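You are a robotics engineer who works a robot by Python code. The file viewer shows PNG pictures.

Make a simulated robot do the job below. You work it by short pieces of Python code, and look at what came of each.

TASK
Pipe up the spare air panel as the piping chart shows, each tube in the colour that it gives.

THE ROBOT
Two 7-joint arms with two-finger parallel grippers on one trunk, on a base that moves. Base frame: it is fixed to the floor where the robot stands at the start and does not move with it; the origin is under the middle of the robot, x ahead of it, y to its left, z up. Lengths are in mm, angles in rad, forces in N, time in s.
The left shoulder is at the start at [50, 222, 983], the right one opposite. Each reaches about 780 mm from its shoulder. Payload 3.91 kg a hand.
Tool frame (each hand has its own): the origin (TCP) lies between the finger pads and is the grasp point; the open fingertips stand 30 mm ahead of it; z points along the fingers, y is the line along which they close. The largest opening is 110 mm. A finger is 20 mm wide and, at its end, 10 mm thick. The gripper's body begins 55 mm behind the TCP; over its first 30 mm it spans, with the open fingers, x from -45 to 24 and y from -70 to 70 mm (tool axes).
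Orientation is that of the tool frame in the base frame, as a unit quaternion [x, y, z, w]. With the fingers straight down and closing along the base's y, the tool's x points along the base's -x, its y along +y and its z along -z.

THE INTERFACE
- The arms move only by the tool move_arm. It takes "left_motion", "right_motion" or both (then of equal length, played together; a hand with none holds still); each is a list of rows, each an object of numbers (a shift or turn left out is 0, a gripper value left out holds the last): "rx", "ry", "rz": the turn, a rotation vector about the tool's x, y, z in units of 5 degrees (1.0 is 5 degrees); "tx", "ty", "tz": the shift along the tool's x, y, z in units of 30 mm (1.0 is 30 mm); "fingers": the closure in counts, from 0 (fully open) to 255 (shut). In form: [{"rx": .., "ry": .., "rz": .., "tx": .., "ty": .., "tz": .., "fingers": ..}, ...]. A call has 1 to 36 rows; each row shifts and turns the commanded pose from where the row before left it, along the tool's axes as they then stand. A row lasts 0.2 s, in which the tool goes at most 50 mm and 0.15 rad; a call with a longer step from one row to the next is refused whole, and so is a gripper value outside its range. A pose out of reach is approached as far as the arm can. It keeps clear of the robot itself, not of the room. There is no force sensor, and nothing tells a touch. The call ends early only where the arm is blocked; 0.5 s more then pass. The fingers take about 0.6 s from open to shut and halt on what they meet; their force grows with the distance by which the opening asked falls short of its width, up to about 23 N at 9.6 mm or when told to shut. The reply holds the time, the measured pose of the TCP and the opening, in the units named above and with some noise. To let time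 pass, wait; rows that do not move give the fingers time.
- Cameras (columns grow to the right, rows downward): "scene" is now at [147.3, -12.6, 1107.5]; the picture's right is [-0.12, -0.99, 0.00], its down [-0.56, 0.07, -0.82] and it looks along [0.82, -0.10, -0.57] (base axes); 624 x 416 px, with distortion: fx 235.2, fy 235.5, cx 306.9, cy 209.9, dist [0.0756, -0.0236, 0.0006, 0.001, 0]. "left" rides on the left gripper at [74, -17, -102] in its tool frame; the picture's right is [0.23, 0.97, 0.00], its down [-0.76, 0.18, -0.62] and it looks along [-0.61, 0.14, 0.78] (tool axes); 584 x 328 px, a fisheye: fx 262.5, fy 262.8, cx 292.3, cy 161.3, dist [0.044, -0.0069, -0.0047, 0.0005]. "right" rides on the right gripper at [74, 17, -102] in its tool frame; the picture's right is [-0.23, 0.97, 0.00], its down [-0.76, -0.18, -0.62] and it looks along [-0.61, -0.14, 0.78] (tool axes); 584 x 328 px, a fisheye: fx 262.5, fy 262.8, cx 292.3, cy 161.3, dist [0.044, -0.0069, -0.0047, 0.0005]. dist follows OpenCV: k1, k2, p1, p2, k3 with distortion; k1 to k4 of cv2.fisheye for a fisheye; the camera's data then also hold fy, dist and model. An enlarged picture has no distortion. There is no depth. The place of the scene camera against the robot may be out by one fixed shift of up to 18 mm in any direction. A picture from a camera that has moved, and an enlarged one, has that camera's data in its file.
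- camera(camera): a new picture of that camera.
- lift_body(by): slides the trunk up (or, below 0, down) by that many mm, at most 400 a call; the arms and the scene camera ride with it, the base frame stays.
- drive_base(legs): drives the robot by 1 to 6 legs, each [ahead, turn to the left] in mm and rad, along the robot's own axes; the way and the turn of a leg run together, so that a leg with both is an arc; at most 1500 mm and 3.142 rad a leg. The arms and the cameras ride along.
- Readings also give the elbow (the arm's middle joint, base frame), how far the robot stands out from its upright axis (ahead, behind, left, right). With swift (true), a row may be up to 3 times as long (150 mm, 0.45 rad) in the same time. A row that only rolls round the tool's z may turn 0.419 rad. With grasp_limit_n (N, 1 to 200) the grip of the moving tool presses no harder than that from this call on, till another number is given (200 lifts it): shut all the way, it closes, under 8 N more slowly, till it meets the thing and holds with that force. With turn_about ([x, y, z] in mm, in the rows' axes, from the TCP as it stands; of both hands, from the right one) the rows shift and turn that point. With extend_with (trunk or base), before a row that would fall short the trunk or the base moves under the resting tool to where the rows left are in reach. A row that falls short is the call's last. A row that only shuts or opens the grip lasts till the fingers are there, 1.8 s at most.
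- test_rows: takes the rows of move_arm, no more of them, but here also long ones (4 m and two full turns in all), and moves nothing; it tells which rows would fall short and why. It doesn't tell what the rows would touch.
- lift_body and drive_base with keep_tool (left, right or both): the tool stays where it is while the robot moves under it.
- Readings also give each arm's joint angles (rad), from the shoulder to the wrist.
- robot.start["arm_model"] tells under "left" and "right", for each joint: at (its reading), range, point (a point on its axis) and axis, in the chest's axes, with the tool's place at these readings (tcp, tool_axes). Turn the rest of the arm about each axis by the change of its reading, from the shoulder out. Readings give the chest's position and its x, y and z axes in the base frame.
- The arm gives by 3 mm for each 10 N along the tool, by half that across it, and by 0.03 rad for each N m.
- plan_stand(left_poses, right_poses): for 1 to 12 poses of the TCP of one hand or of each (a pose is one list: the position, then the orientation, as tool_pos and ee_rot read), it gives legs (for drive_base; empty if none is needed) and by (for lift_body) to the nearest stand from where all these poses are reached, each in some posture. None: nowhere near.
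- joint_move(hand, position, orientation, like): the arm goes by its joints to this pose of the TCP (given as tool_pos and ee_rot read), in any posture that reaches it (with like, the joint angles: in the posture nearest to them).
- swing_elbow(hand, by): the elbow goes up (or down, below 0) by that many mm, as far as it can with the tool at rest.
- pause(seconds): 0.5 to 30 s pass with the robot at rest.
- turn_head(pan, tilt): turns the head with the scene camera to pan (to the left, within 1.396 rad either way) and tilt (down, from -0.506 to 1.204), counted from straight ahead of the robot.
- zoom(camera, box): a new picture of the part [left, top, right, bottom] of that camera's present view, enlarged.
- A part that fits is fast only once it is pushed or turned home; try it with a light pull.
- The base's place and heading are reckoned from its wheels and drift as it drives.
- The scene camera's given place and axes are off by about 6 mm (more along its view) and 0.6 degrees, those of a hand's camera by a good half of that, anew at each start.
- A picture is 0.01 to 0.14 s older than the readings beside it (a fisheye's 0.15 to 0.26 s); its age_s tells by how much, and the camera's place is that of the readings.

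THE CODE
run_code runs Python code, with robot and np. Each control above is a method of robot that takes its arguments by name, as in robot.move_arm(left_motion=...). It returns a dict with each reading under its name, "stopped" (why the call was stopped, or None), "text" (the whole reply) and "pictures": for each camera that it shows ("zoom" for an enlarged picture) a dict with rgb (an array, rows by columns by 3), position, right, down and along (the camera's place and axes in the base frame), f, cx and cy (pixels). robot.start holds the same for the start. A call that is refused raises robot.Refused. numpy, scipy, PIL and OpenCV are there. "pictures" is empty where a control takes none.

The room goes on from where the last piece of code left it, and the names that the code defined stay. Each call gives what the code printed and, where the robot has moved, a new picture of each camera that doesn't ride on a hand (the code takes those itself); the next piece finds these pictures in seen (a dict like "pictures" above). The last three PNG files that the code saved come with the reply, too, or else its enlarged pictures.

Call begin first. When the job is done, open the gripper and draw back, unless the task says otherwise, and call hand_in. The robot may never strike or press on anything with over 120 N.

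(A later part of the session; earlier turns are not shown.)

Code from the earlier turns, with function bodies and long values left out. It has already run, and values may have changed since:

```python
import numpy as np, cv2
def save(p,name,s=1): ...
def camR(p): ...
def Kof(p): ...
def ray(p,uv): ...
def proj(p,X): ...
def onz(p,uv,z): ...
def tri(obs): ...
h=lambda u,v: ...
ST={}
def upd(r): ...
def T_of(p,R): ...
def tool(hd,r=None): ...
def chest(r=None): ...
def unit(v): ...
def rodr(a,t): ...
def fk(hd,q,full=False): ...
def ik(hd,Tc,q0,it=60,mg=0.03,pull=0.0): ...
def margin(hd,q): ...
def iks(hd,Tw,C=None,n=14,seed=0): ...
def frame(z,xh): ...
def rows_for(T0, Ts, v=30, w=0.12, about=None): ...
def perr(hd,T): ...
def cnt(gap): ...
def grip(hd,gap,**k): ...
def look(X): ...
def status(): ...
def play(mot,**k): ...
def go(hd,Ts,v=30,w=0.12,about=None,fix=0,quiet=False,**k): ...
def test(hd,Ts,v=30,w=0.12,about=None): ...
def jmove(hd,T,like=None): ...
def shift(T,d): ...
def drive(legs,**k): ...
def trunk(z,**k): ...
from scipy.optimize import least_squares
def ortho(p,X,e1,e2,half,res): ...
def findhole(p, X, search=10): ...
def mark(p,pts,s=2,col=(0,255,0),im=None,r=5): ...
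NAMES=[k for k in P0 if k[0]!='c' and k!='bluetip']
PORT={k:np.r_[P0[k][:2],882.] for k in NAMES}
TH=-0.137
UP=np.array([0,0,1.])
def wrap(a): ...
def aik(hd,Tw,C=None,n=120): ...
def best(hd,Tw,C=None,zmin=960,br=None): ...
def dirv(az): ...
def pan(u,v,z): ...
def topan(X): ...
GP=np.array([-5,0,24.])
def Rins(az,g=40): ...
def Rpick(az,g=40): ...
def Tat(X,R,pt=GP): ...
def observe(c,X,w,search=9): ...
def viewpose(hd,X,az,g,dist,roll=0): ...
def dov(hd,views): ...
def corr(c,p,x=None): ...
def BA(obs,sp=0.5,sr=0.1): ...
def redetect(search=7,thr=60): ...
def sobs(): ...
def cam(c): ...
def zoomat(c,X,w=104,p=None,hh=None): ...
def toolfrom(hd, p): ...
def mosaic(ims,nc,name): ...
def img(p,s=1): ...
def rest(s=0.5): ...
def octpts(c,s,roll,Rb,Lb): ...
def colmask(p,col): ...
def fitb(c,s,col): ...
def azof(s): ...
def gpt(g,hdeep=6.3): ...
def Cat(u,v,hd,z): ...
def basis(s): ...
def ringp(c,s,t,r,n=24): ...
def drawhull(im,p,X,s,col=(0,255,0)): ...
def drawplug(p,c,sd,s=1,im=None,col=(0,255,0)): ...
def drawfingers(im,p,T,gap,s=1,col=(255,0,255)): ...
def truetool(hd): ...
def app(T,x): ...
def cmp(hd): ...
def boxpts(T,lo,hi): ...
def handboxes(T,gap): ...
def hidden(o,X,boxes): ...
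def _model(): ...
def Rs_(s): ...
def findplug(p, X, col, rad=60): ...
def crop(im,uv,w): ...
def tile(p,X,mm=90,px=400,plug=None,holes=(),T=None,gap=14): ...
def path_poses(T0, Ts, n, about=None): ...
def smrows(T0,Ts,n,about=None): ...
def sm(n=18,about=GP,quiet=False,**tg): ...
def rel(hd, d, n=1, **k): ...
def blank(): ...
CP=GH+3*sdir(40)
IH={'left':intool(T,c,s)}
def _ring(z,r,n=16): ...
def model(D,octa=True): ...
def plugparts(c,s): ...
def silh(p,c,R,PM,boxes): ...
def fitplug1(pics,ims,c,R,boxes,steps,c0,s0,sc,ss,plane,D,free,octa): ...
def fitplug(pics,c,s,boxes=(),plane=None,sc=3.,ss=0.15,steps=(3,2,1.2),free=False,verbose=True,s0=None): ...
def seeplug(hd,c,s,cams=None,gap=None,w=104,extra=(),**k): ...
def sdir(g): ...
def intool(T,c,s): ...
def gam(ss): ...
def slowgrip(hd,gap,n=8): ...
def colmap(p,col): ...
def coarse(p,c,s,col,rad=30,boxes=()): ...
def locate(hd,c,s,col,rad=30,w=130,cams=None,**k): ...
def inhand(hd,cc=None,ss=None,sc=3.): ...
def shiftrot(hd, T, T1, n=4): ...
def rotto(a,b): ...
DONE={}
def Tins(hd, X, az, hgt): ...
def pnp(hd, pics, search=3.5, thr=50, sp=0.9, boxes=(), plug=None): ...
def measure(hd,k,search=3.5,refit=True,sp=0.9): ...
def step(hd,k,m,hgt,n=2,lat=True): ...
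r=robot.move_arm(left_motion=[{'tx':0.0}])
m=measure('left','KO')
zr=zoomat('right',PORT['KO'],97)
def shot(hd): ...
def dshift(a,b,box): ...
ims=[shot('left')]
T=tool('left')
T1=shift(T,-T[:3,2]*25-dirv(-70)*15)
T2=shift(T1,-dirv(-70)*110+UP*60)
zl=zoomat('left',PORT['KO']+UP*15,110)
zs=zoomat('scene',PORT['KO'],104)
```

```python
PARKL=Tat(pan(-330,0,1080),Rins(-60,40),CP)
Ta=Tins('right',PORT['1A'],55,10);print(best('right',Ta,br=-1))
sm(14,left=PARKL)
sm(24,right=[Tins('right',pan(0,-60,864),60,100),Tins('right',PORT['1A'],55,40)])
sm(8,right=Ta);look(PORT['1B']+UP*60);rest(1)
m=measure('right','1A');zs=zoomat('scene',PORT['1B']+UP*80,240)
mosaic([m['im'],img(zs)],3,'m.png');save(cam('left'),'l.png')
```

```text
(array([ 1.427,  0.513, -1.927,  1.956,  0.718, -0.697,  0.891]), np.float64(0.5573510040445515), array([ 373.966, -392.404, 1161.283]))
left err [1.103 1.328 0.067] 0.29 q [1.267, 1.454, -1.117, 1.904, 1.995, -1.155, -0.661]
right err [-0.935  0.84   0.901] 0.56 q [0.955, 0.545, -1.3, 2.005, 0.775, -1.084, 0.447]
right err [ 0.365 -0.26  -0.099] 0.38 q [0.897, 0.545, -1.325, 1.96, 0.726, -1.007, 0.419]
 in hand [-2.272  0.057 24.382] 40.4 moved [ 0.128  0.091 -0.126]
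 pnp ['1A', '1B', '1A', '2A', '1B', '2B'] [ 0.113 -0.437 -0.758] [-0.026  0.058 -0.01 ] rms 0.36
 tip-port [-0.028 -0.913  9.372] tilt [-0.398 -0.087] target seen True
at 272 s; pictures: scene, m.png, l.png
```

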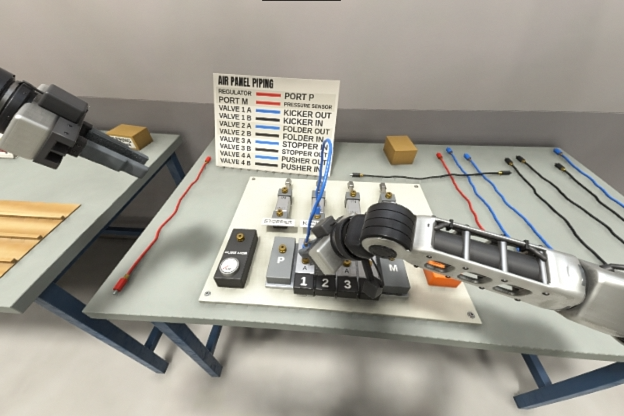

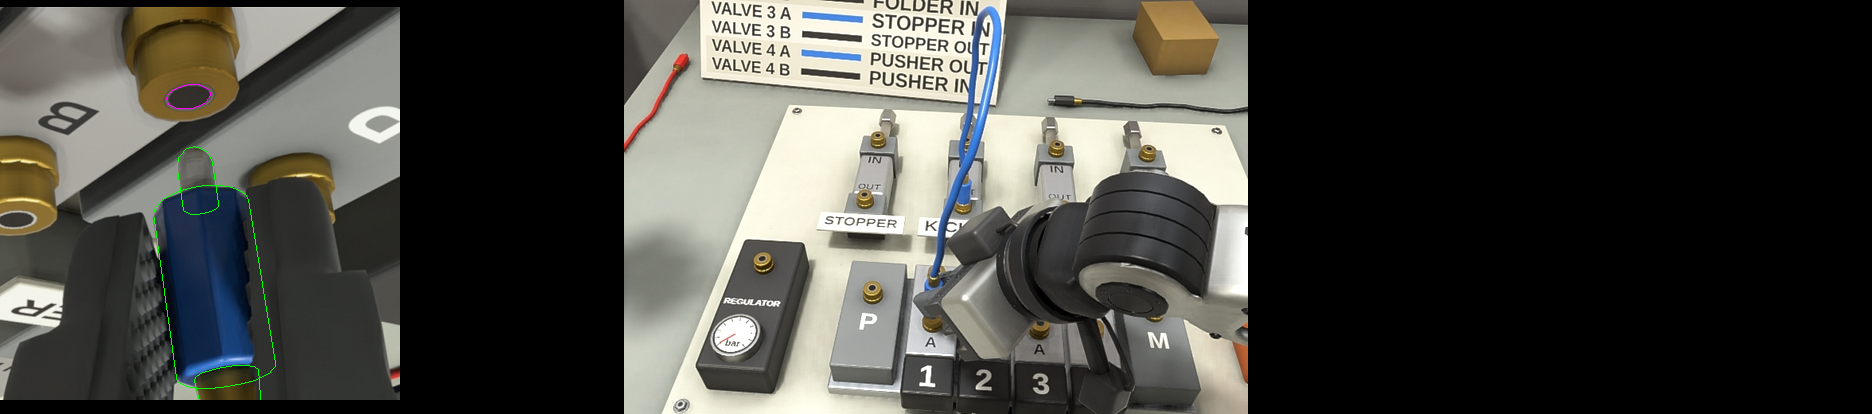

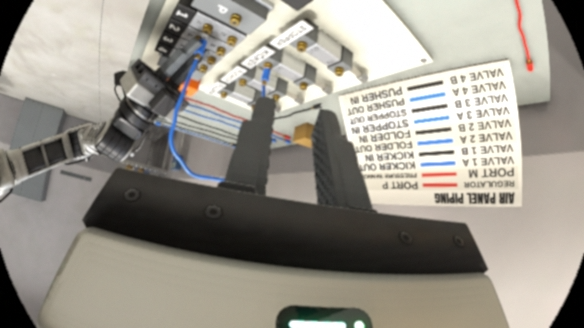

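```python
m=step('right','1A',m,6);m=step('right','1A',m,5);ims=[m['im']]
z0=ST['right_tool_pos'][2];h0=m['e'][2];cmd=0
rel('right',np.r_[-m['e'][:2],-h0],2);cmd=h0
for i in range(7):
    rel('right',[0,0,-3],2);rest();cmd+=3;dz=z0-ST['right_tool_pos'][2];print('cmd depth',round(cmd-h0,1),'depth',round(dz-h0,1),ST['right_tool_pos'])
    if i in(1,3):ims.append(shot('right'))
    if dz-h0>8.3 and cmd-dz>6:break
ims.append(shot('right'));mosaic(ims,4,'m.png')
```

```text
in hand [-2.27   0.071 24.354] 40.1 moved [ 0.002  0.014 -0.028]
 pnp ['1A', '1B', '1A', '2A', '1B', '2B'] [-0.048  0.718 -0.564] [0.006 0.049 0.019] rms 0.34
 tip-port [0.311 0.868 6.251] tilt [-0.33   0.187] target seen True
 in hand [-2.172  0.087 24.165] 40.1 moved [ 0.098  0.016 -0.189]
 pnp ['1A', '1B', '1A', '2A', '1B', '2B'] [ 0.059  0.614 -0.201] [0.009 0.002 0.028] rms 0.23
 tip-port [ 0.085 -0.186  5.226] tilt [-0.34   0.146] target seen True
cmd depth 3.0 depth 2.4 [528.0, -42.8, 901.6]
cmd depth 6.0 depth 4.9 [529.1, -43.5, 899.1]
cmd depth 9.0 depth 5.5 [527.6, -42.8, 898.5]
cmd depth 12.0 depth 6.0 [527.2, -43.3, 898.0]
cmd depth 15.0 depth 10.0 [526.6, -42.3, 894.0]
cmd depth 18.0 depth 10.1 [526.5, -42.3, 893.9]
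at 283 s; pictures: scene, m.png
```

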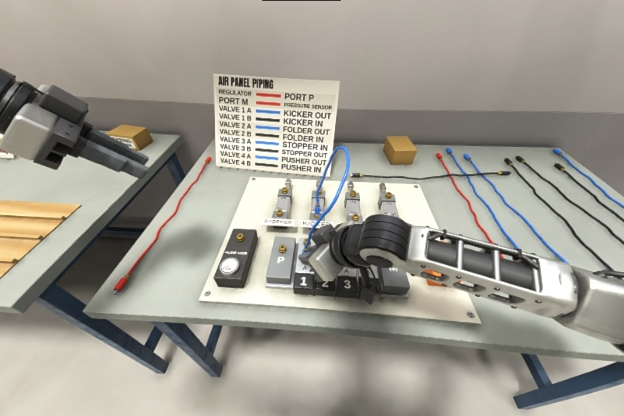

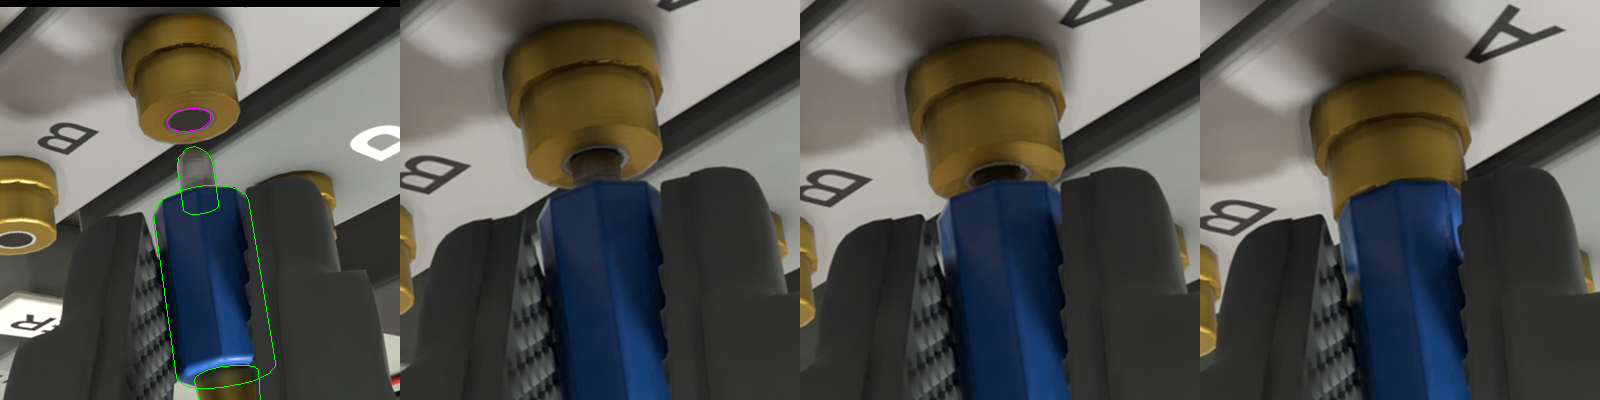

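```python
zs=ST['right_tool_pos'][2]
rel('right',[0,0,7.9+2.5],3);rest();print('after pull',ST['right_tool_pos'][2]-zs);ims=[ims[-1],shot('right')]
rel('right',[0,0,-2.0],1);grip('right',24);rest();print('after release',ST['right_tool_pos'][2]-zs);DONE['1A']='b'
T=tool('right');T1=shift(T,-T[:3,2]*25-dirv(55)*15);T2=shift(T1,-dirv(55)*110+UP*60)
sm(8,right=T1);zl=zoomat('right',PORT['1A']+UP*15,110);ims.append(tile(zl,PORT['1A']+UP*15,70,400));sm(10,right=T2)
PARKR=Tat(pan(300,-20,1080),Rins(60,40),CP);sm(14,right=PARKR);rest(3)
mosaic(ims,3,'m.png');img(zoomat('scene',PORT['2B']+UP*80,260),2).save('a.png')
```

```text
after pull 1.2000000000000455
after release 0.10000000000002274
right err [ 1.317 -0.377 -1.279] 0.0 q [0.878, 0.649, -1.335, 2.063, 0.716, -0.993, 0.435]
right err [-0.692  1.478  0.521] 0.0 q [0.88, 1.07, -1.237, 2.445, 0.88, -0.976, 0.415]
right err [ 1.406 -1.027 -1.733] 0.24 q [1.073, 1.58, -0.949, 1.861, 2.112, -1.19, -0.833]
at 296 s; pictures: scene, m.png, a.png
```

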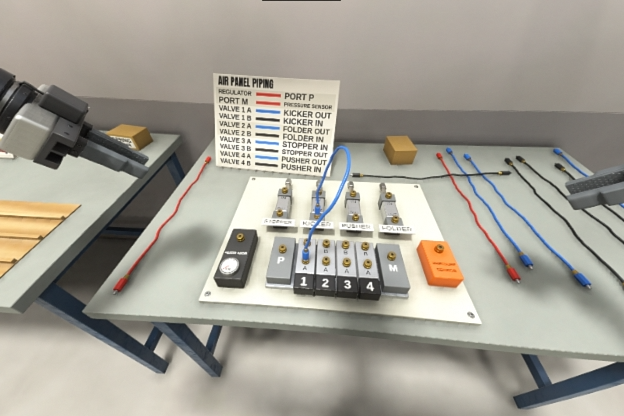

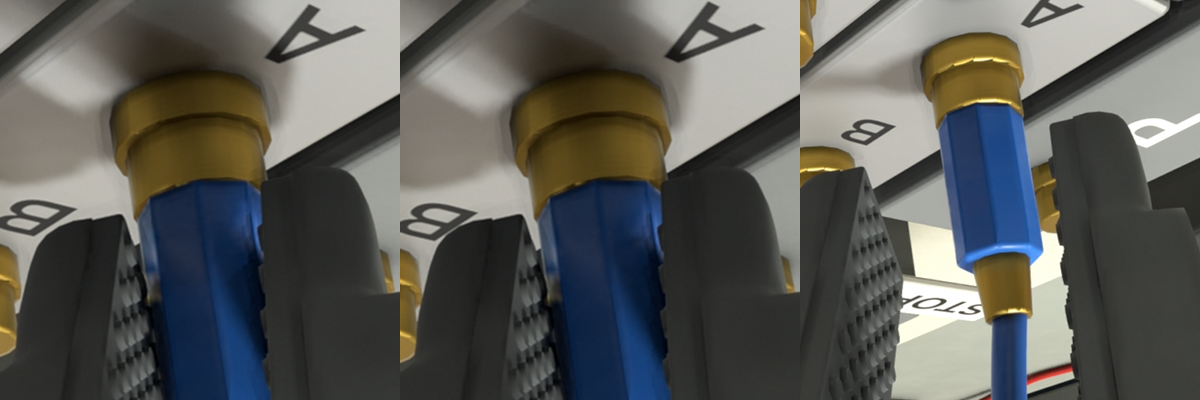

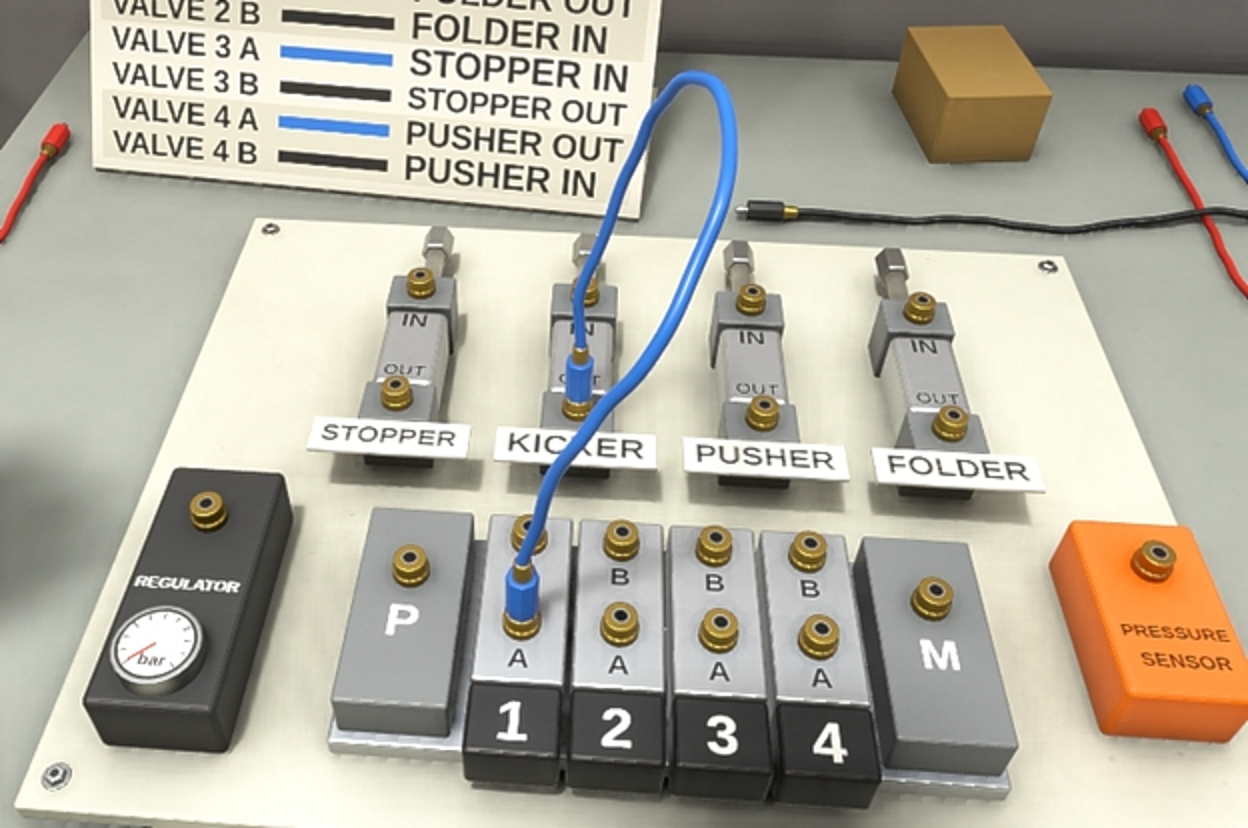

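```python
ims=[]
for pa_,ti in((0,1.2),(1.39,0.8),(-1.39,0.8)):
    upd(robot.turn_head(pan=pa_,tilt=ti));ims.append(img(cam('scene')))
Tv=Tat(pan(-330,-140,1000),Rins(-130,15),CP);print(best('left',Tv,br=-1,zmin=900))
sm(16,left=Tv);ims.append(img(cam('left')))
mosaic(ims,2,'m.png')
look(pan(500,250,810));p=cam('scene');img(p,2).save('a.png')
```

```text
(array([ 0.956,  1.409, -0.904,  2.176,  1.79 , -1.659, -1.511]), np.float64(0.33776400615947955), array([ 289.099,  492.962, 1179.222]))
left err [ 0.808 -0.954 -1.833] 0.28 q [1.222, 1.435, -1.197, 2.173, 1.817, -1.613, -1.527]
at 307 s; pictures: scene, m.png, a.png
```

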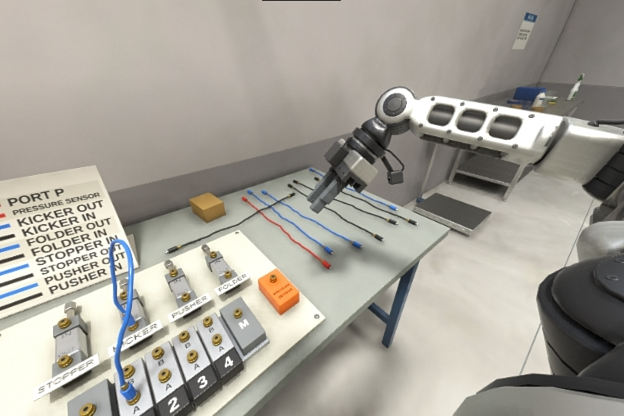

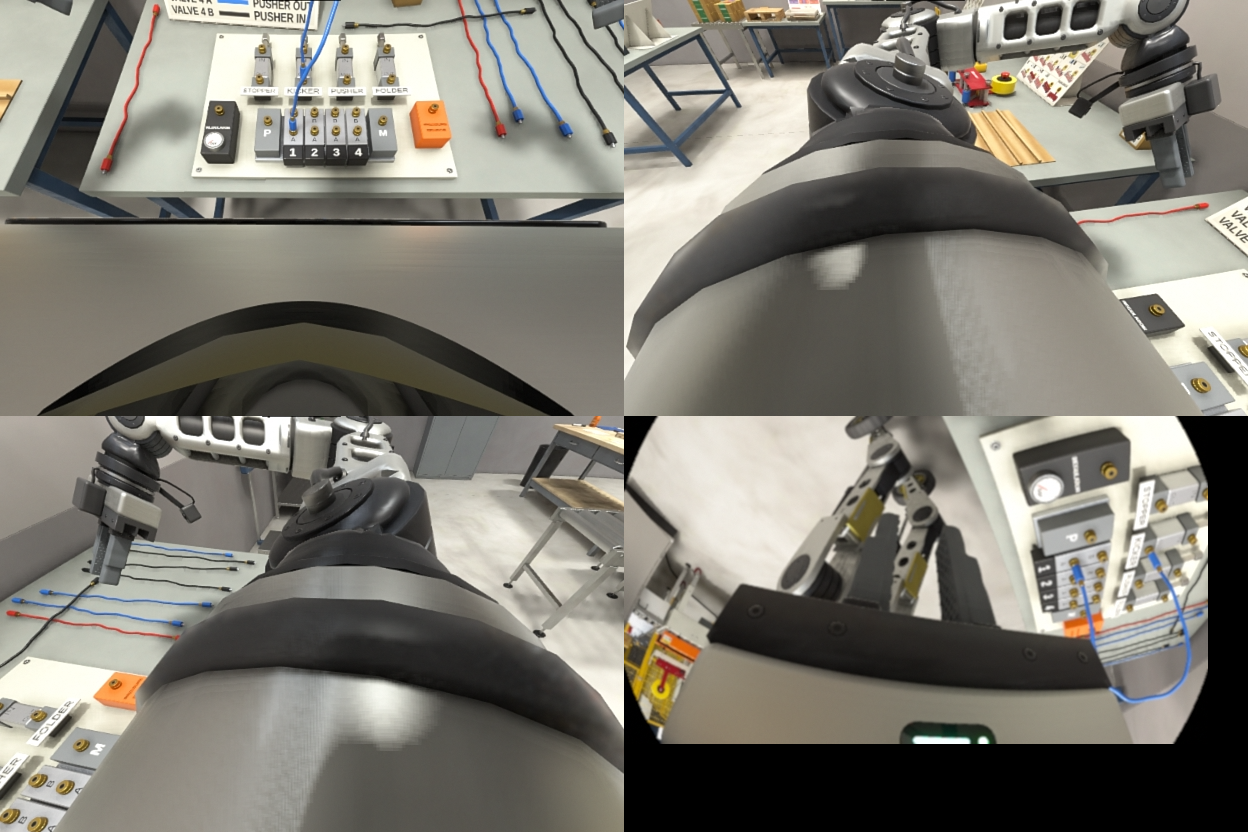

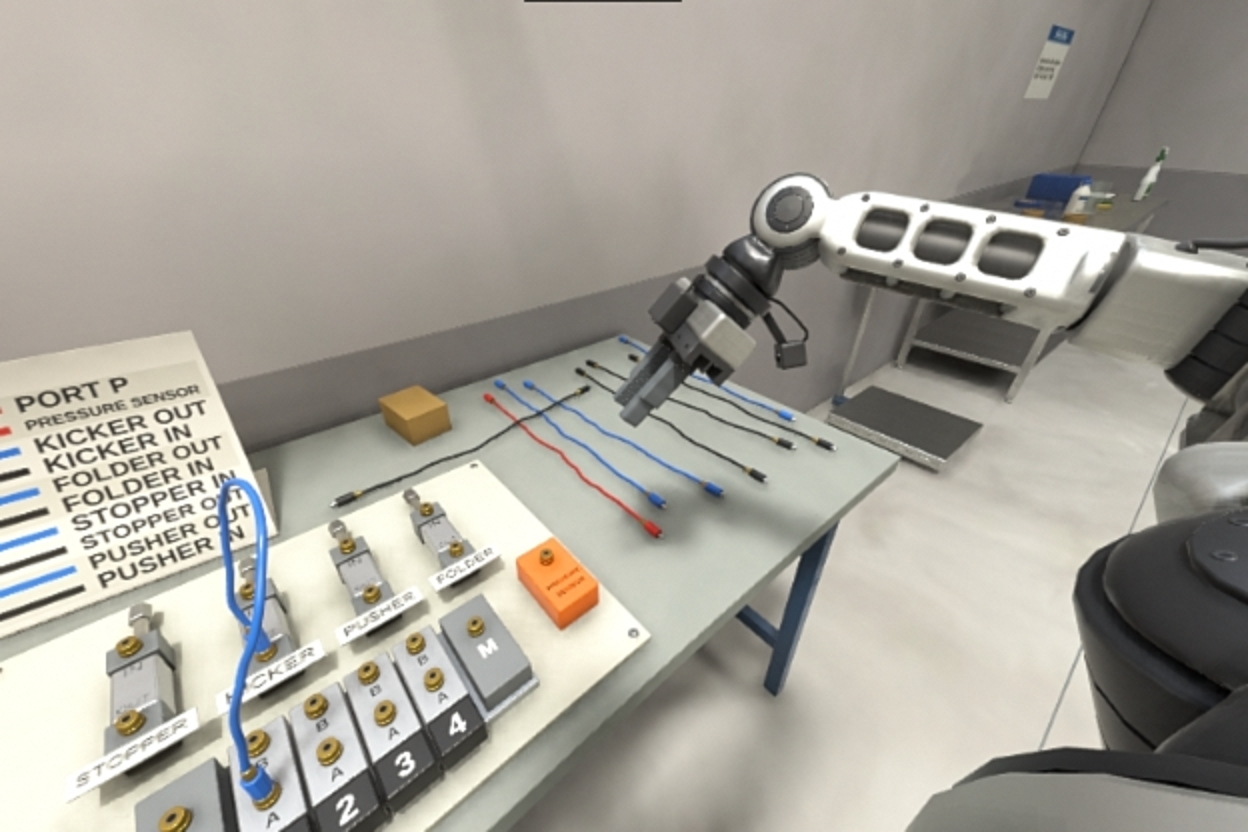

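```python
PL={}
for n,a,b in [('kxR',(572,394),(588,388)),('kxL',(362,493),(332,503)),('r',(643,519),(661,536)),('b2',(645,493),(663,504)),('b3',(701,483),(723,493)),('k1',(746,469),(766,480)),('k2',(775,440),(795,448)),('k3',(813,440),(836,449))]:
    A=onz(p,h(*a),809);B=onz(p,h(*b),809);PL[n]=((A+B)/2,azof(B-A));print(n,topan((A+B)/2),azof(B-A))
print('edge',topan(onz(p,h(640,686),802)),topan(onz(p,h(897,455),802)))
def scan(X,R,pt,hd='right',us=range(-38,700,100),hs=(0,30,60,90),zs=(1050,1150,1235)):
    for u in us:
        s=''
        for hh in hs:
            o=[(best(hd,Tat(X,R,pt),Cat(u,-432,hh,z),br=-1,zmin=930),z) for z in zs];o=[(a[1],z) for a,z in o if a]
            s+=' h%d:%s'%(hh,'%.2f@%d'%max(o) if o else '---------')
        print(u,s)
for az in(-90,-70,-55):
    print('kx',az);scan(PL['kxR'][0],Rpick(az),gpt(40),us=range(162,600,100))
print('k1');scan(PL['k1'][0],Rpick(180),gpt(40),us=range(162,800,100))
```

```text
kxR [573.387 435.245 809.   ] -90.84730651613647
kxL [ 82.267 389.087 809.   ] 82.92899607055452
r [405.368  30.741 809.   ] 175.34979307156087
b2 [452.101  74.146 809.   ] 186.29084247638193
b3 [543.814  31.466 809.   ] -167.8328736384346
k1 [629.176   6.676 809.   ] 181.9720854721201
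k2 [746.144  26.418 809.   ] -171.30090144720137
k3 [800.654 -20.441 809.   ] 187.57879703309447
edge [ 238.227 -123.128  802.   ] [ 880.076 -115.515  802.   ]
kx -90
162  h0:--------- h30:--------- h60:--------- h90:---------
262  h0:--------- h30:--------- h60:--------- h90:---------
362  h0:--------- h30:--------- h60:--------- h90:---------
462  h0:--------- h30:--------- h60:--------- h90:---------
562  h0:--------- h30:--------- h60:--------- h90:---------
kx -70
162  h0:--------- h30:--------- h60:--------- h90:---------
262  h0:--------- h30:--------- h60:--------- h90:---------
362  h0:--------- h30:--------- h60:--------- h90:---------
462  h0:--------- h30:--------- h60:--------- h90:---------
562  h0:--------- h30:--------- h60:--------- h90:---------
kx -55
162  h0:--------- h30:--------- h60:--------- h90:---------
262  h0:--------- h30:--------- h60:0.47@1050 h90:---------
362  h0:--------- h30:--------- h60:0.64@1050 h90:0.49@1050
462  h0:--------- h30:--------- h60:0.54@1050 h90:0.69@1050
562  h0:--------- h30:--------- h60:--------- h90:0.64@1050
k1
162  h0:--------- h30:0.28@1150 h60:0.19@1050 h90:---------
262  h0:0.01@1050 h30:0.39@1150 h60:0.43@1050 h90:0.28@1050
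362  h0:0.07@1050 h30:0.43@1235 h60:0.49@1150 h90:0.48@1150
462  h0:0.06@1050 h30:0.46@1235 h60:0.57@1150 h90:0.46@1050
562  h0:--------- h30:0.47@1235 h60:0.62@1235 h90:0.45@1050
662  h0:--------- h30:0.42@1235 h60:0.62@1235 h90:0.45@1050
762  h0:--------- h30:0.30@1150 h60:0.59@1235 h90:0.46@1050
at 307 s; pictures: none, as the robot has not moved
```

```python
PORTP={k:topan(PORT[k]) for k in NAMES}
lib14 = r'''
ORG=np.array([540.,-98,0])
def pan(u,v,z): return np.r_[(ORG+v*dirv(0)+u*dirv(-90))[:2],z]
def topan(X): d=np.array(X)-ORG;return np.array([d@dirv(-90),d@dirv(0),d[2]])
def basepan():
    x,y,a=ST['robot x, y, heading'];p=topan([x,y,0]);return p[0],p[1],np.degrees(wrap(a-TH))
def reloc(search=20,tg=((-130,90),(130,90))):
    global TH,ORG
    look(pan(0,90,864));p=cam('scene');zs=[zoomat('scene',pan(u,v,864),190,p) for u,v in tg]
    for it,se in enumerate((search,4)):
        A=[];B=[]
        for z in zs:
            for k in NAMES:
                if k in DONE:continue
                f=findhole(z,PORT[k],se)
                if f and f[1]>65:A.append(PORTP[k][:2]);B.append(f[2][:2])
        A=np.array(A);B=np.array(B)
        def res(x):
            V=np.array([np.cos(x[2]),np.sin(x[2])]);U=np.array([V[1],-V[0]]);return np.r_[(x[:2]+A[:,:1]*U+A[:,1:]*V-B).ravel()/0.5,(x[2]-TH)/0.03]
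        so=least_squares(res,np.r_[ORG[:2]+np.median(B-np.array([pan(*a,0)[:2] for a in A]),0),TH],loss='cauchy',x_scale=[1,1,.005])
        d=so.x-np.r_[ORG[:2],TH];ORG=np.r_[so.x[:2],0];TH=float(so.x[2])
        for k in NAMES:PORT[k]=pan(*PORTP[k])
        e=np.linalg.norm(so.fun[:-1].reshape(-1,2),axis=1)*.5;print('reloc',d,'n',len(A),'inl',int((e<1).sum()))
    print('base',np.round(basepan(),1))
def rchest(a,l,z,az,g):
    # pose relative to the robot: ahead, left, height; az relative to its heading
    x,y,hg=ST['robot x, y, heading'];X=np.array([x,y,0])+rodr(UP,hg)@[a,l,z]
    return Tat(X,Rins(az+np.degrees(hg-TH),g),GP)
def goto(u,v,hh,face=-90):
    u0,v0,h0=basepan();d=np.array([u-u0,v-v0]);L=np.linalg.norm(d)
    if L<8: return drive([[0,np.radians(hh-h0)]])
    a=np.degrees(np.arctan2(-d[0],d[1]));sg=1
    if abs(wrap(np.radians(a-face)))>np.pi/2:a=np.degrees(wrap(np.radians(a+180)));sg=-1
    drive([[0,np.radians(a-h0)],[sg*L,0],[0,np.radians(hh-a)]]);print(np.round(basepan(),1))
'''
open('lib14.py','w').write(lib14); exec(lib14)
sm(18,left=rchest(350,300,1230,-50,40),right=rchest(350,-300,1230,50,40))
reloc()
goto(430,-430,78)
look(PL['kxR'][0]);status()
```

```text
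left err [0.245 0.093 0.971] 0.34 q [1.492, 1.606, -0.778, 2.059, 2.15, -1.51, -0.244]
right err [-0.628 -0.512  1.871] 0.28 q [1.307, 1.606, -0.599, 2.061, 2.149, -1.504, -0.237]
reloc [-0.192  0.19   0.   ] n 24 inl 24
reloc [ 0.001  0.001 -0.   ] n 24 inl 24
base [ -38.6 -439.7    0. ]
drive None [54.6, -460.4, 1.183] [371.0, 293.0, 581.0, 581.0]
[ 425.5 -431.1   75.6]
left [-108.7  -31.8 1245. ] z [ 0.614  0.197 -0.765] x [-0.728 -0.233 -0.645] gap 23.6 q [1.491, 1.611, -0.777, 2.065, 2.149, -1.506, -0.237] el [-407.2, -216.7, 1216.7]
right [ 473. -269. 1244.] z [-0.295  0.567 -0.769] x [ 0.352 -0.683 -0.64 ] gap 24.6 q [1.306, 1.604, -0.595, 2.065, 2.143, -1.504, -0.225] el [556.9, -606.8, 1216.4]
base [54.6, -460.4, 1.183] chest [55.4, -462.2, 1202.8] trunk [-446.0, 37.0] clock 328.0
at 328 s; pictures: scene, 549_zoom.png, 550_zoom.png
```

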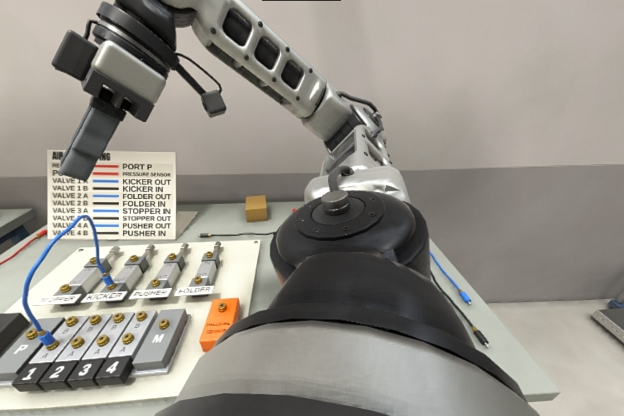

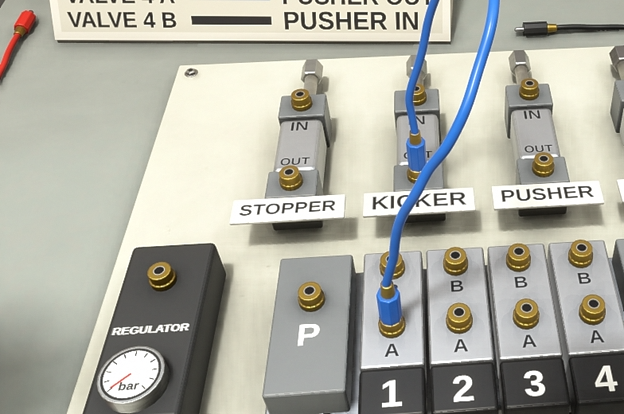

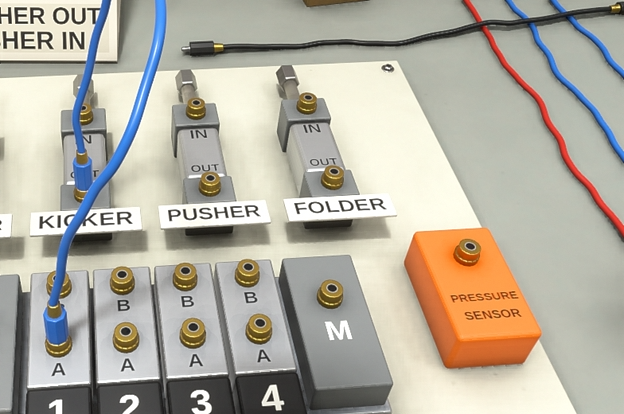

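```python
Ta=Tat(pan(480,150,1130),Rins(125,-15));print(test('right',Ta))
sm(20,right=Ta);trunk(1060)
X=pan(573,435,809)
for az in(-70,-65,-60,-55):print(az,best('right',Tat(X,Rpick(az),gpt(40)),br=-1,zmin=930))
Tb=Tat(X+UP*60-dirv(-58)*45,Rpick(-58),gpt(40));print(test('right',Tb))
```

```text
every row is in reach
right err [-0.084  0.032 -0.224] 0.31 q [1.126, 2.436, -1.018, 2.004, 1.731, -1.742, -1.22]
trunk None [56.6, -463.5, 1059.7]
-70 None
-65 (array([ 0.929,  1.484, -1.551,  0.482,  1.185, -1.209, -1.448]), np.float64(0.4468623168162922), array([ 567.986, -578.75 , 1032.685]))
-60 (array([-0.286,  1.298,  0.469,  0.673,  0.397, -1.363, -1.616]), np.float64(0.6383518959670722), array([ 547.609, -613.424,  986.031]))
-55 (array([-0.332,  1.734, -0.746,  0.806,  1.502, -0.94 , -1.336]), np.float64(0.7713417191242424), array([ 564.646, -589.775, 1088.067]))
every row is in reach
at 335 s; pictures: scene
```

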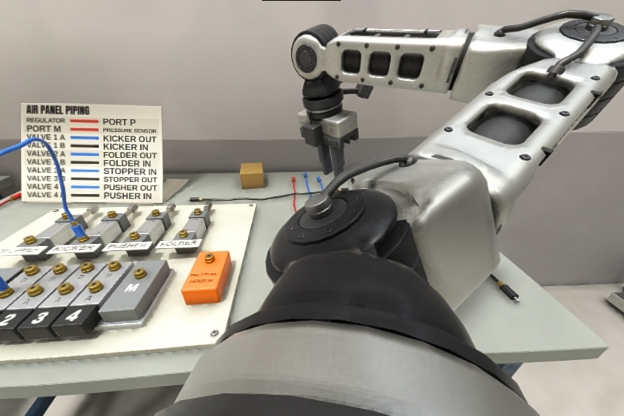

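```python
grip('right',44)
Tb=Tat(X+UP*45-dirv(-60)*10,Rpick(-60),gpt(40))
sm(22,right=[shift(Tb,[0,0,60]),Tb]);rest();status()
z=zoomat('right',X,220);mark(z,[proj(z,X)],1.5).save('a.png')
```

```text
right err [2.181 0.714 1.544] 0.26 q [0.723, 1.689, -1.255, 0.81, 1.103, -1.272, -1.414]
left [-109.9  -31.9 1098.3] z [ 0.614  0.197 -0.765] x [-0.728 -0.233 -0.645] gap 23.6 q [1.534, 1.609, -0.82, 2.065, 2.147, -1.506, -0.237] el [-408.2, -215.3, 1072.8]
right [ 880.7 -702.2  873.5] z [ 0.289 -0.707 -0.645] x [ 0.241 -0.599  0.764] gap 43.8 q [0.723, 1.691, -1.255, 0.812, 1.103, -1.272, -1.414] el [554.9, -620.0, 1075.9]
base [54.6, -460.4, 1.183] chest [56.6, -463.4, 1059.7] trunk [-301.0, 181.0] clock 340.2
at 340 s; pictures: scene, a.png
```

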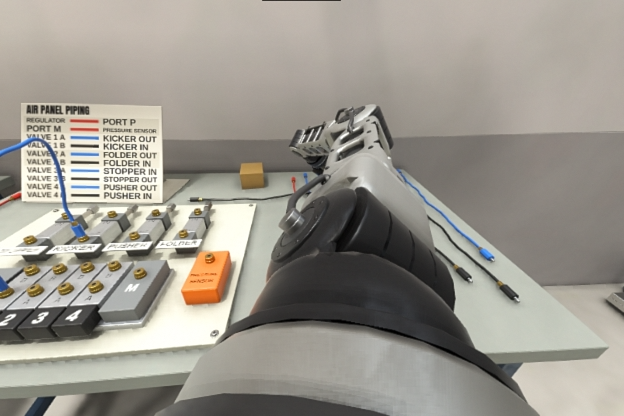

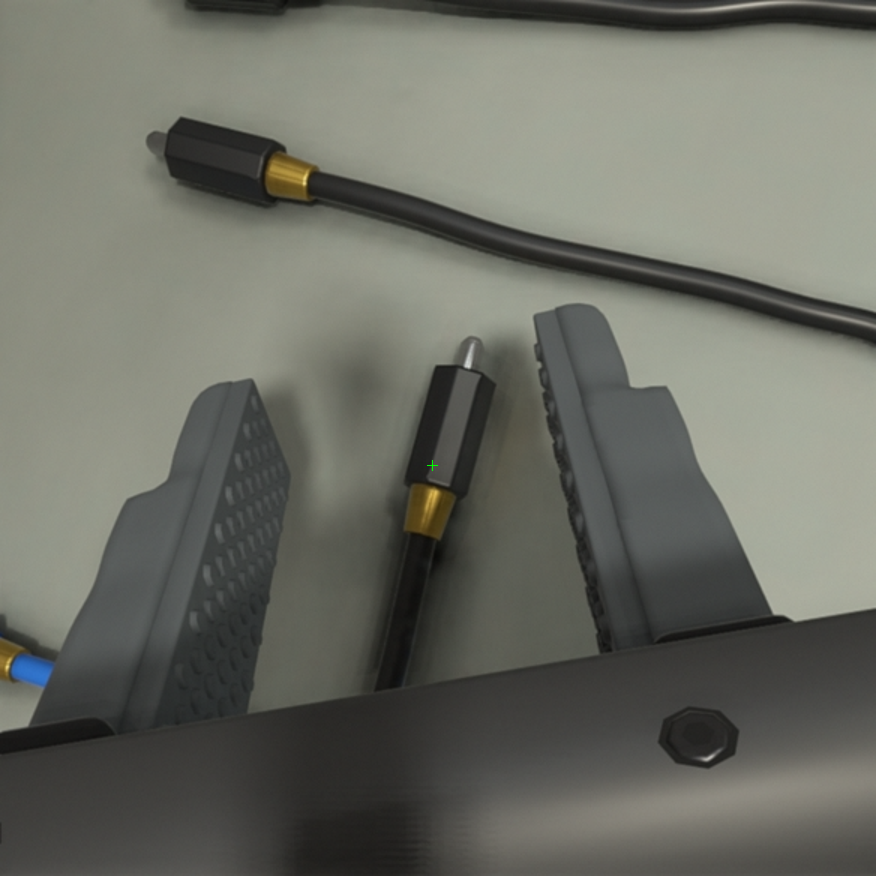

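```python
COL='k'
def ontable(hd,X,az,col,rad=30,w=130):
    global COL;COL=col
    p=cam(hd);z=zoomat(hd,X,w,p);s=dirv(az);uv,q=coarse(z,X,s,col,rad);c=onz(z,uv,809.2);T=toolfrom(hd,z)
    c,s=fitplug([z],c,s,handboxes(T,ST[hd+'_finger_gap']),plane=(np.array([0,0,809.2]),UP,1.0),ss=0.3,steps=(4,3,2,1.2))
    print('score',round(q,2),'pan',topan(c),'az',round(azof(s),1));return c,s,z,T
c,s,z,T=ontable('right',onz(z,np.array([450,432])/1.5,809),-88,'k',10)
ims=[tile(z,c,80,400,(c,s))]
GT=gpt(40,6.3)+3*sdir(40);print(GT)
Tg=Tat(c,Rpick(-64),GT);print(best('right',Tg,br=-1,zmin=930))
shiftrot('right',T,shift(Tg,[0,0,12]),10);rest()
c,s,z,T=ontable('right',c,azof(s),'k',8,110);ims.append(tile(z,c,80,400,(c,s),T=T,gap=44));print(intool(T,c,s),ST['right_joint angles'])
mosaic(ims,3,'m.png')
```

```text
plug [ 890.698 -732.545  808.274] [-0.03  -1.    -0.004] inl 0.77 
score 1.3 pan [580.864 434.291 808.274] az -83.9
[-3.96   0.    27.398]
(array([ 1.253,  1.527, -1.959,  0.56 ,  1.246, -1.178, -1.415]), np.float64(0.5250372601426068), array([ 566.087, -587.944, 1042.707]))
plug [ 891.772 -732.057  808.783] [-0.037 -0.999 -0.007] inl 0.78 
score 1.35 pan [580.234 435.288 808.783] az -84.3
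(array([-12.929,  -1.034,  34.693]), array([0.596, 0.349, 0.723])) [0.695, 1.555, -1.279, 0.586, 1.141, -1.227, -1.438]
at 343 s; pictures: scene, m.png
```

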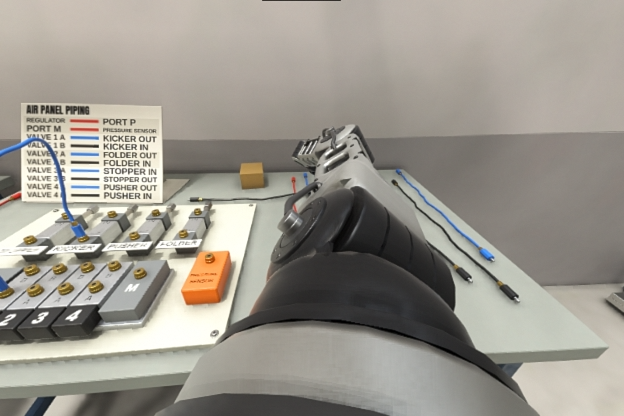

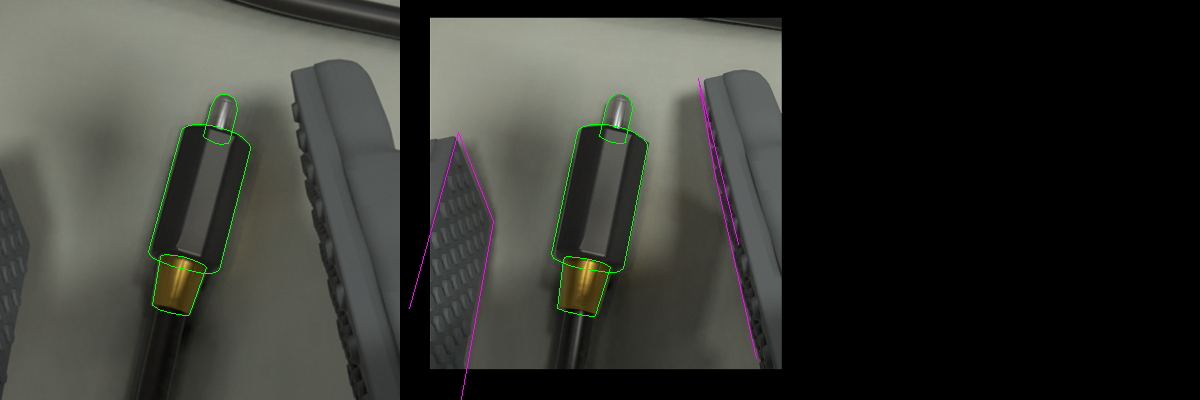

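```python
cc,ss=intool(T,c,s);rel('right',T[:3,:3]@(cc-GT)-UP*0.7,4);rest();print(ST['right_tool_pos'],Tg[:3,3])
slowgrip('right',18,6);print(grip('right',0));rest()
IH['right']=(GT,sdir(40));ims=[inhand('right')]
rel('right',[0,0,30],5);rest();ims.append(inhand('right'));mosaic(ims,3,'m.png');print(ST['right_finger_gap'])
```

```text
[885.4, -715.5, 828.3] [ 884.953 -715.02   828.918]
13.9
right in hand [-3.6   -0.297 30.088] gamma 39.7
right in hand [-3.694 -0.249 30.233] gamma 40.1
13.9
at 350 s; pictures: scene, m.png
```

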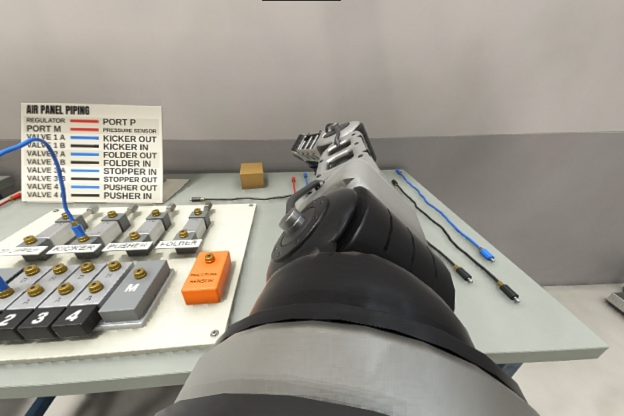

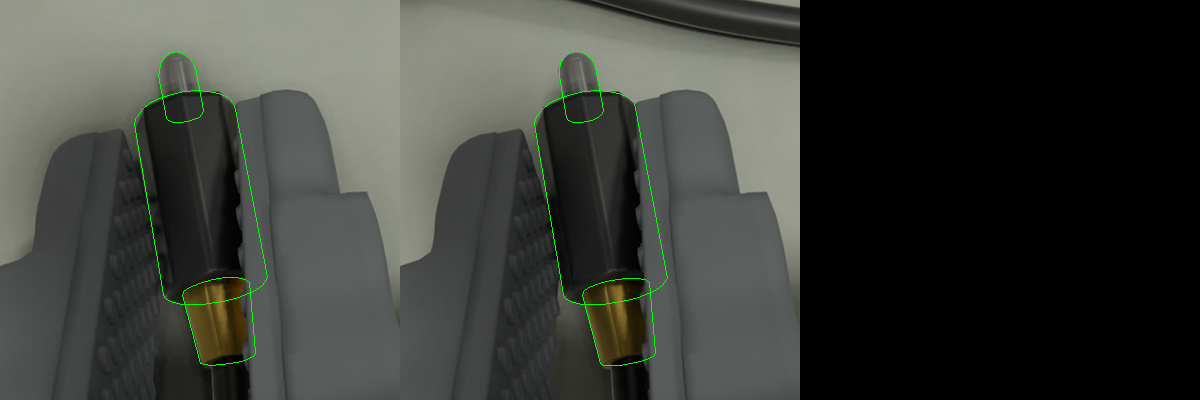

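```python
T1=Tat(pan(550,350,1010),Rins(120,-25));print(test('right',T1))
sm(20,right=T1);trunk(1200)
T2=Tat(pan(490,170,1330),Rins(105,15));print(best('right',T2,br=-1),test('right',T2))
sm(28,right=T2);look(pan(350,200,950));rest(1)
```

```text
every row is in reach
right err [-0.004  0.14   1.664] 0.39 q [0.909, 2.002, -0.855, 1.018, 1.297, -1.738, -1.73]
trunk None [55.1, -461.1, 1198.2]
(array([ 2.916,  0.407,  1.215,  1.047, -2.584, -1.954, -2.297]), np.float64(0.05075305324865287), array([ 424.586, -501.182, 1458.919])) every row is in reach
right err [-1.132  0.409 -0.912] 0.54 q [0.648, 2.525, -0.73, 1.035, 2.445, -2.025, -1.417]
at 364 s; pictures: scene
```

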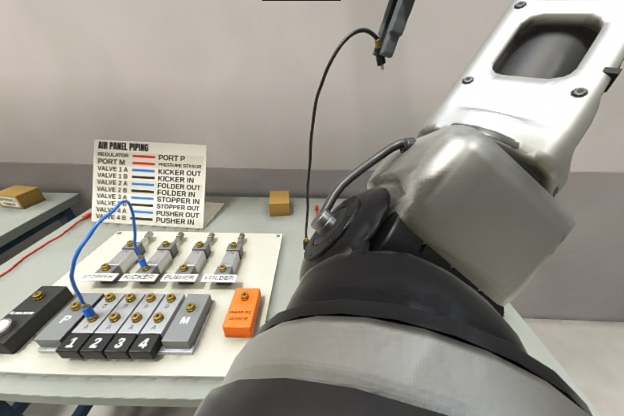

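```python
Tt=rchest(300,-380,1370,50,22);print(topan(Tt[:3,3]),best('right',Tt,br=-1),test('right',Tt))
sm(26,right=Tt)
goto(-38,-436,8)
reloc();look(pan(150,0,1000));status();blank()
```

```text
[ 240.227   19.36  1390.379] (array([ 0.299,  2.364,  0.162,  1.404,  2.652, -1.836, -0.758]), np.float64(0.1710179125001705), array([ 454.025, -619.019, 1408.772])) every row is in reach
right err [ 0.479  1.671 -1.321] 0.69 q [0.298, 2.323, 0.218, 1.414, 2.609, -1.854, -0.705]
drive None [139.5, -0.8, -0.041] [370.0, 293.0, 580.0, 506.0]
[ -41.4 -409.8    5.5]
reloc [-10.544   7.101   0.007] n 24 inl 24
reloc [-0.    -0.002  0.   ] n 24 inl 24
base [ -38.7 -398.1    5.1]
left [ 485.2  300.7 1239.4] z [ 0.396 -0.507 -0.765] x [-0.469  0.605 -0.644] gap 23.6 q [1.525, 1.609, -0.81, 2.066, 2.147, -1.506, -0.236] el [211.7, 520.3, 1213.7]
right [ 413.8 -400.8 1391.3] z [ 0.258  0.275 -0.926] x [-0.622 -0.686 -0.377] gap 13.9 q [0.298, 2.316, 0.222, 1.414, 2.606, -1.854, -0.712] el [128.8, -436.6, 1401.5]
base [139.5, -0.7, -0.041] chest [136.5, -0.3, 1199.6] trunk [-441.0, 41.0] clock 387.1
at 387 s; pictures: scene, m.png
```

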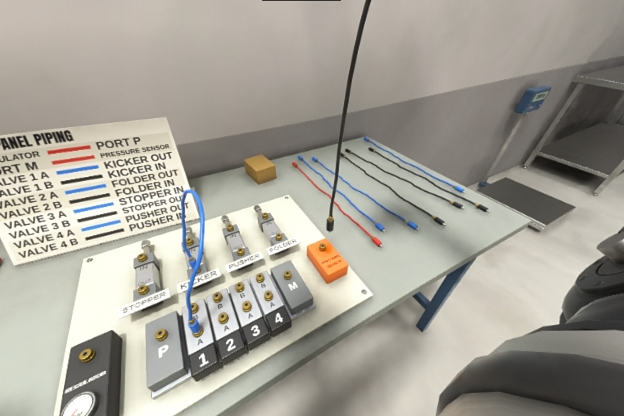

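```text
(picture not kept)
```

```python
lib15 = r'''
def Thang(hd,X,az,g=22,ah=126,dn=380):
    return Tat(np.array(X)-dirv(az)*ah+UP*dn,Rins(az,g),IH[hd][0])
def calm(hd,X,az,g=22):
    # let the tip of the hanging plug touch the flat place X, then lift it slowly
    sm(20,quiet=True,**{hd:Thang(hd,X+UP*90,az,g)});sm(14,quiet=True,**{hd:Thang(hd,X+UP*(22-16),az,g)});rest(1.5)
    z=zoomat('scene',X+UP*25,104);rel(hd,[0,0,30],30);return tile(z,X+UP*25,160,300)
def watch(X,col,n=3,rad=60,c='scene'):
    p=cam(c);o=[]
    for i in range(n):
        z=zoomat(c,X,104 if c=='scene' else 150,p);uv,q=coarse(z,X,-UP,col,rad);o.append(np.r_[z['position']+ray(z,uv)*np.linalg.norm(X-z['position'])-X,q]);rest(0.5)
    print(np.array(o));return z
'''
open('lib15.py','w').write(lib15); exec(lib15)
look(pan(340,30,850))
ims=[calm('right',pan(340,30,802),60)]
sm(14,right=Thang('right',pan(330,-30,1000),65))
Xh=pan(-150,-75,1000);Th=Thang('right',Xh,80);print(best('right',Th,br=-1),test('right',Th))
mosaic(ims,3,'m.png')
```

```text
right err [-4.409  2.627 20.548] 1.04 q [0.096, 2.498, -0.365, 0.901, 2.854, -2.012, -1.56]
(array([ 2.616,  0.512, -1.591,  1.493,  2.554, -1.679, -0.069]), np.float64(0.30849845521372066), array([ 307.934, -358.445, 1432.502])) right hand would fall short: row 16 (row 16: joint 2 at its end (1 is at the shoulder); short by 27.0 mm and 0.017 rad; another posture of the arm reaches the last pose; with extend_with the robot looks for a place from which the rows are in reach)
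at 407 s; pictures: scene, m.png
```

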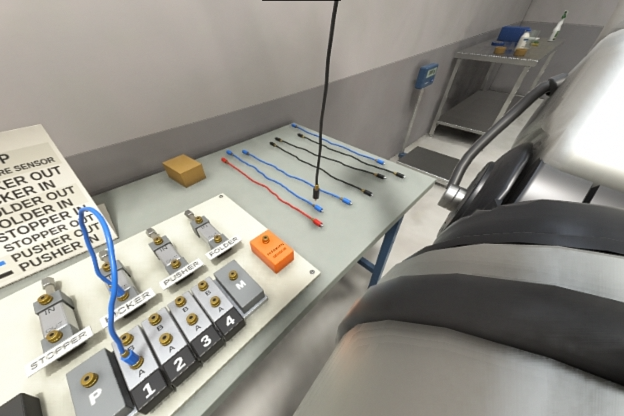

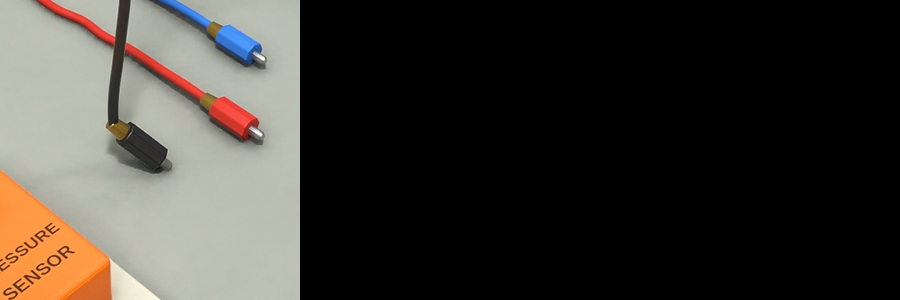

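```python
def best(hd,Tw,C=None,zmin=960,br=-1,b1=True):
    Q,m,E=aik(hd,Tw,C);ok=E[:,2]>zmin
    if br is not None: ok&=np.sign(Q[:,5])==br
    if b1: ok&=Q[:,1]<1.57
    return (Q[ok][0],m[ok][0],E[ok][0]) if ok.any() else None
Tj=Thang('right',pan(335,60,930),45);b=best('right',Tj);print(b)
jmove('right',Tj,b[0])
look(pan(340,60,850))
def calm(hd,X,az,g=22,dn=380):
    sm(10,quiet=True,**{hd:Thang(hd,X+UP*70,az,g,dn=dn)});sm(12,quiet=True,**{hd:Thang(hd,X+UP*(22-6),az,g,dn=dn)});rest(1.5)
    z=zoomat('scene',X+UP*25,104);rel(hd,[0,0,30],30);return tile(z,X+UP*25,160,300)
ims=[calm('right',pan(335,60,802),45)]
sm(14,right=Thang('right',pan(320,-30,1000),60))
print(test('right',Th))
z=watch(pan(320,-30,1000),'k');ims.append(tile(z,pan(320,-30,1000),160,300));mosaic(ims,3,'m.png')
```

```text
(array([ 2.755,  0.133,  1.85 ,  1.24 , -2.44 , -1.789, -1.884]), np.float64(0.21183648281955403), array([ 290.591, -287.766, 1468.686]))
Traceback (most recent call last):
  File "code63", line 8, in <module>
    jmove('right',Tj,b[0])
    ~~~~~^^^^^^^^^^^^^^^^^
Refused: it found no way there; nothing moved
at 408 s; pictures: scene
```

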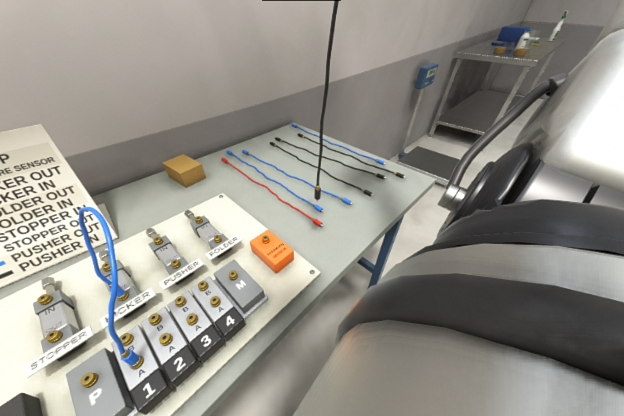

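```python
def best(hd,Tw,C=None,zmin=960,br=-1,b1=True):
    Q,m,E=aik(hd,Tw,C);ok=E[:,2]>zmin
    if br is not None: ok&=np.sign(Q[:,5])==br
    if b1: ok&=(Q[:,1]<1.57)&(Q[:,2]<0)
    return (Q[ok][0],round(float(m[ok][0]),2),E[ok][0]) if ok.any() else None
trunk(1236)
for X,az in[(pan(335,60,930),45),(pan(335,130,900),30),(pan(335,130,900),0),(pan(335,60,820),45),(pan(225,140,930),45),(pan(150,-30,1000),60),(pan(-150,-75,1000),80),(pan(-150,-75,1000),90)]:
    print(topan(X),az,best('right',Thang('right',X,az)))
status()
```

```text
trunk None [137.2, -0.4, 1233.8]
[335.  60. 930.] 45 None
[335. 130. 900.] 30 (array([ 2.861,  1.389, -2.173,  1.5  ,  1.867, -1.888, -0.267]), 0.11, array([ 197.203, -515.095, 1297.99 ]))
[335. 130. 900.] 0 (array([ 2.704,  1.374, -1.928,  1.847,  1.783, -1.913,  0.56 ]), 0.09, array([ 205.733, -513.949, 1300.067]))
[335.  60. 820.] 45 None
[225. 140. 930.] 45 (array([ 2.74 ,  1.153, -2.162,  1.431,  2.103, -1.775, -0.386]), 0.23, array([ 231.234, -491.953, 1354.63 ]))
[ 150.  -30. 1000.] 60 None
[-150.  -75. 1000.] 80 (array([ 2.501,  0.568, -1.488,  1.64 ,  2.464, -1.633,  0.018]), 0.37, array([ 327.664, -373.785, 1444.455]))
[-150.  -75. 1000.] 90 (array([ 2.464,  0.548, -1.529,  1.543,  2.488, -1.665, -0.235]), 0.34, array([ 338.071, -368.742, 1440.299]))
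left [ 484.9  302.  1274.9] z [ 0.396 -0.507 -0.765] x [-0.469  0.605 -0.644] gap 23.6 q [1.503, 1.609, -0.787, 2.065, 2.149, -1.508, -0.236] el [209.8, 516.8, 1247.4]
right [ 386.  -533.4 1422.6] z [ 0.203  0.31  -0.929] x [-0.512 -0.774 -0.371] gap 13.9 q [0.091, 2.501, -0.368, 0.89, 2.861, -2.018, -1.564] el [166.8, -407.0, 1468.6]
base [139.5, -0.7, -0.041] chest [137.2, -0.4, 1233.8] trunk [-477.0, 5.0] clock 409.1
at 409 s; pictures: scene
```

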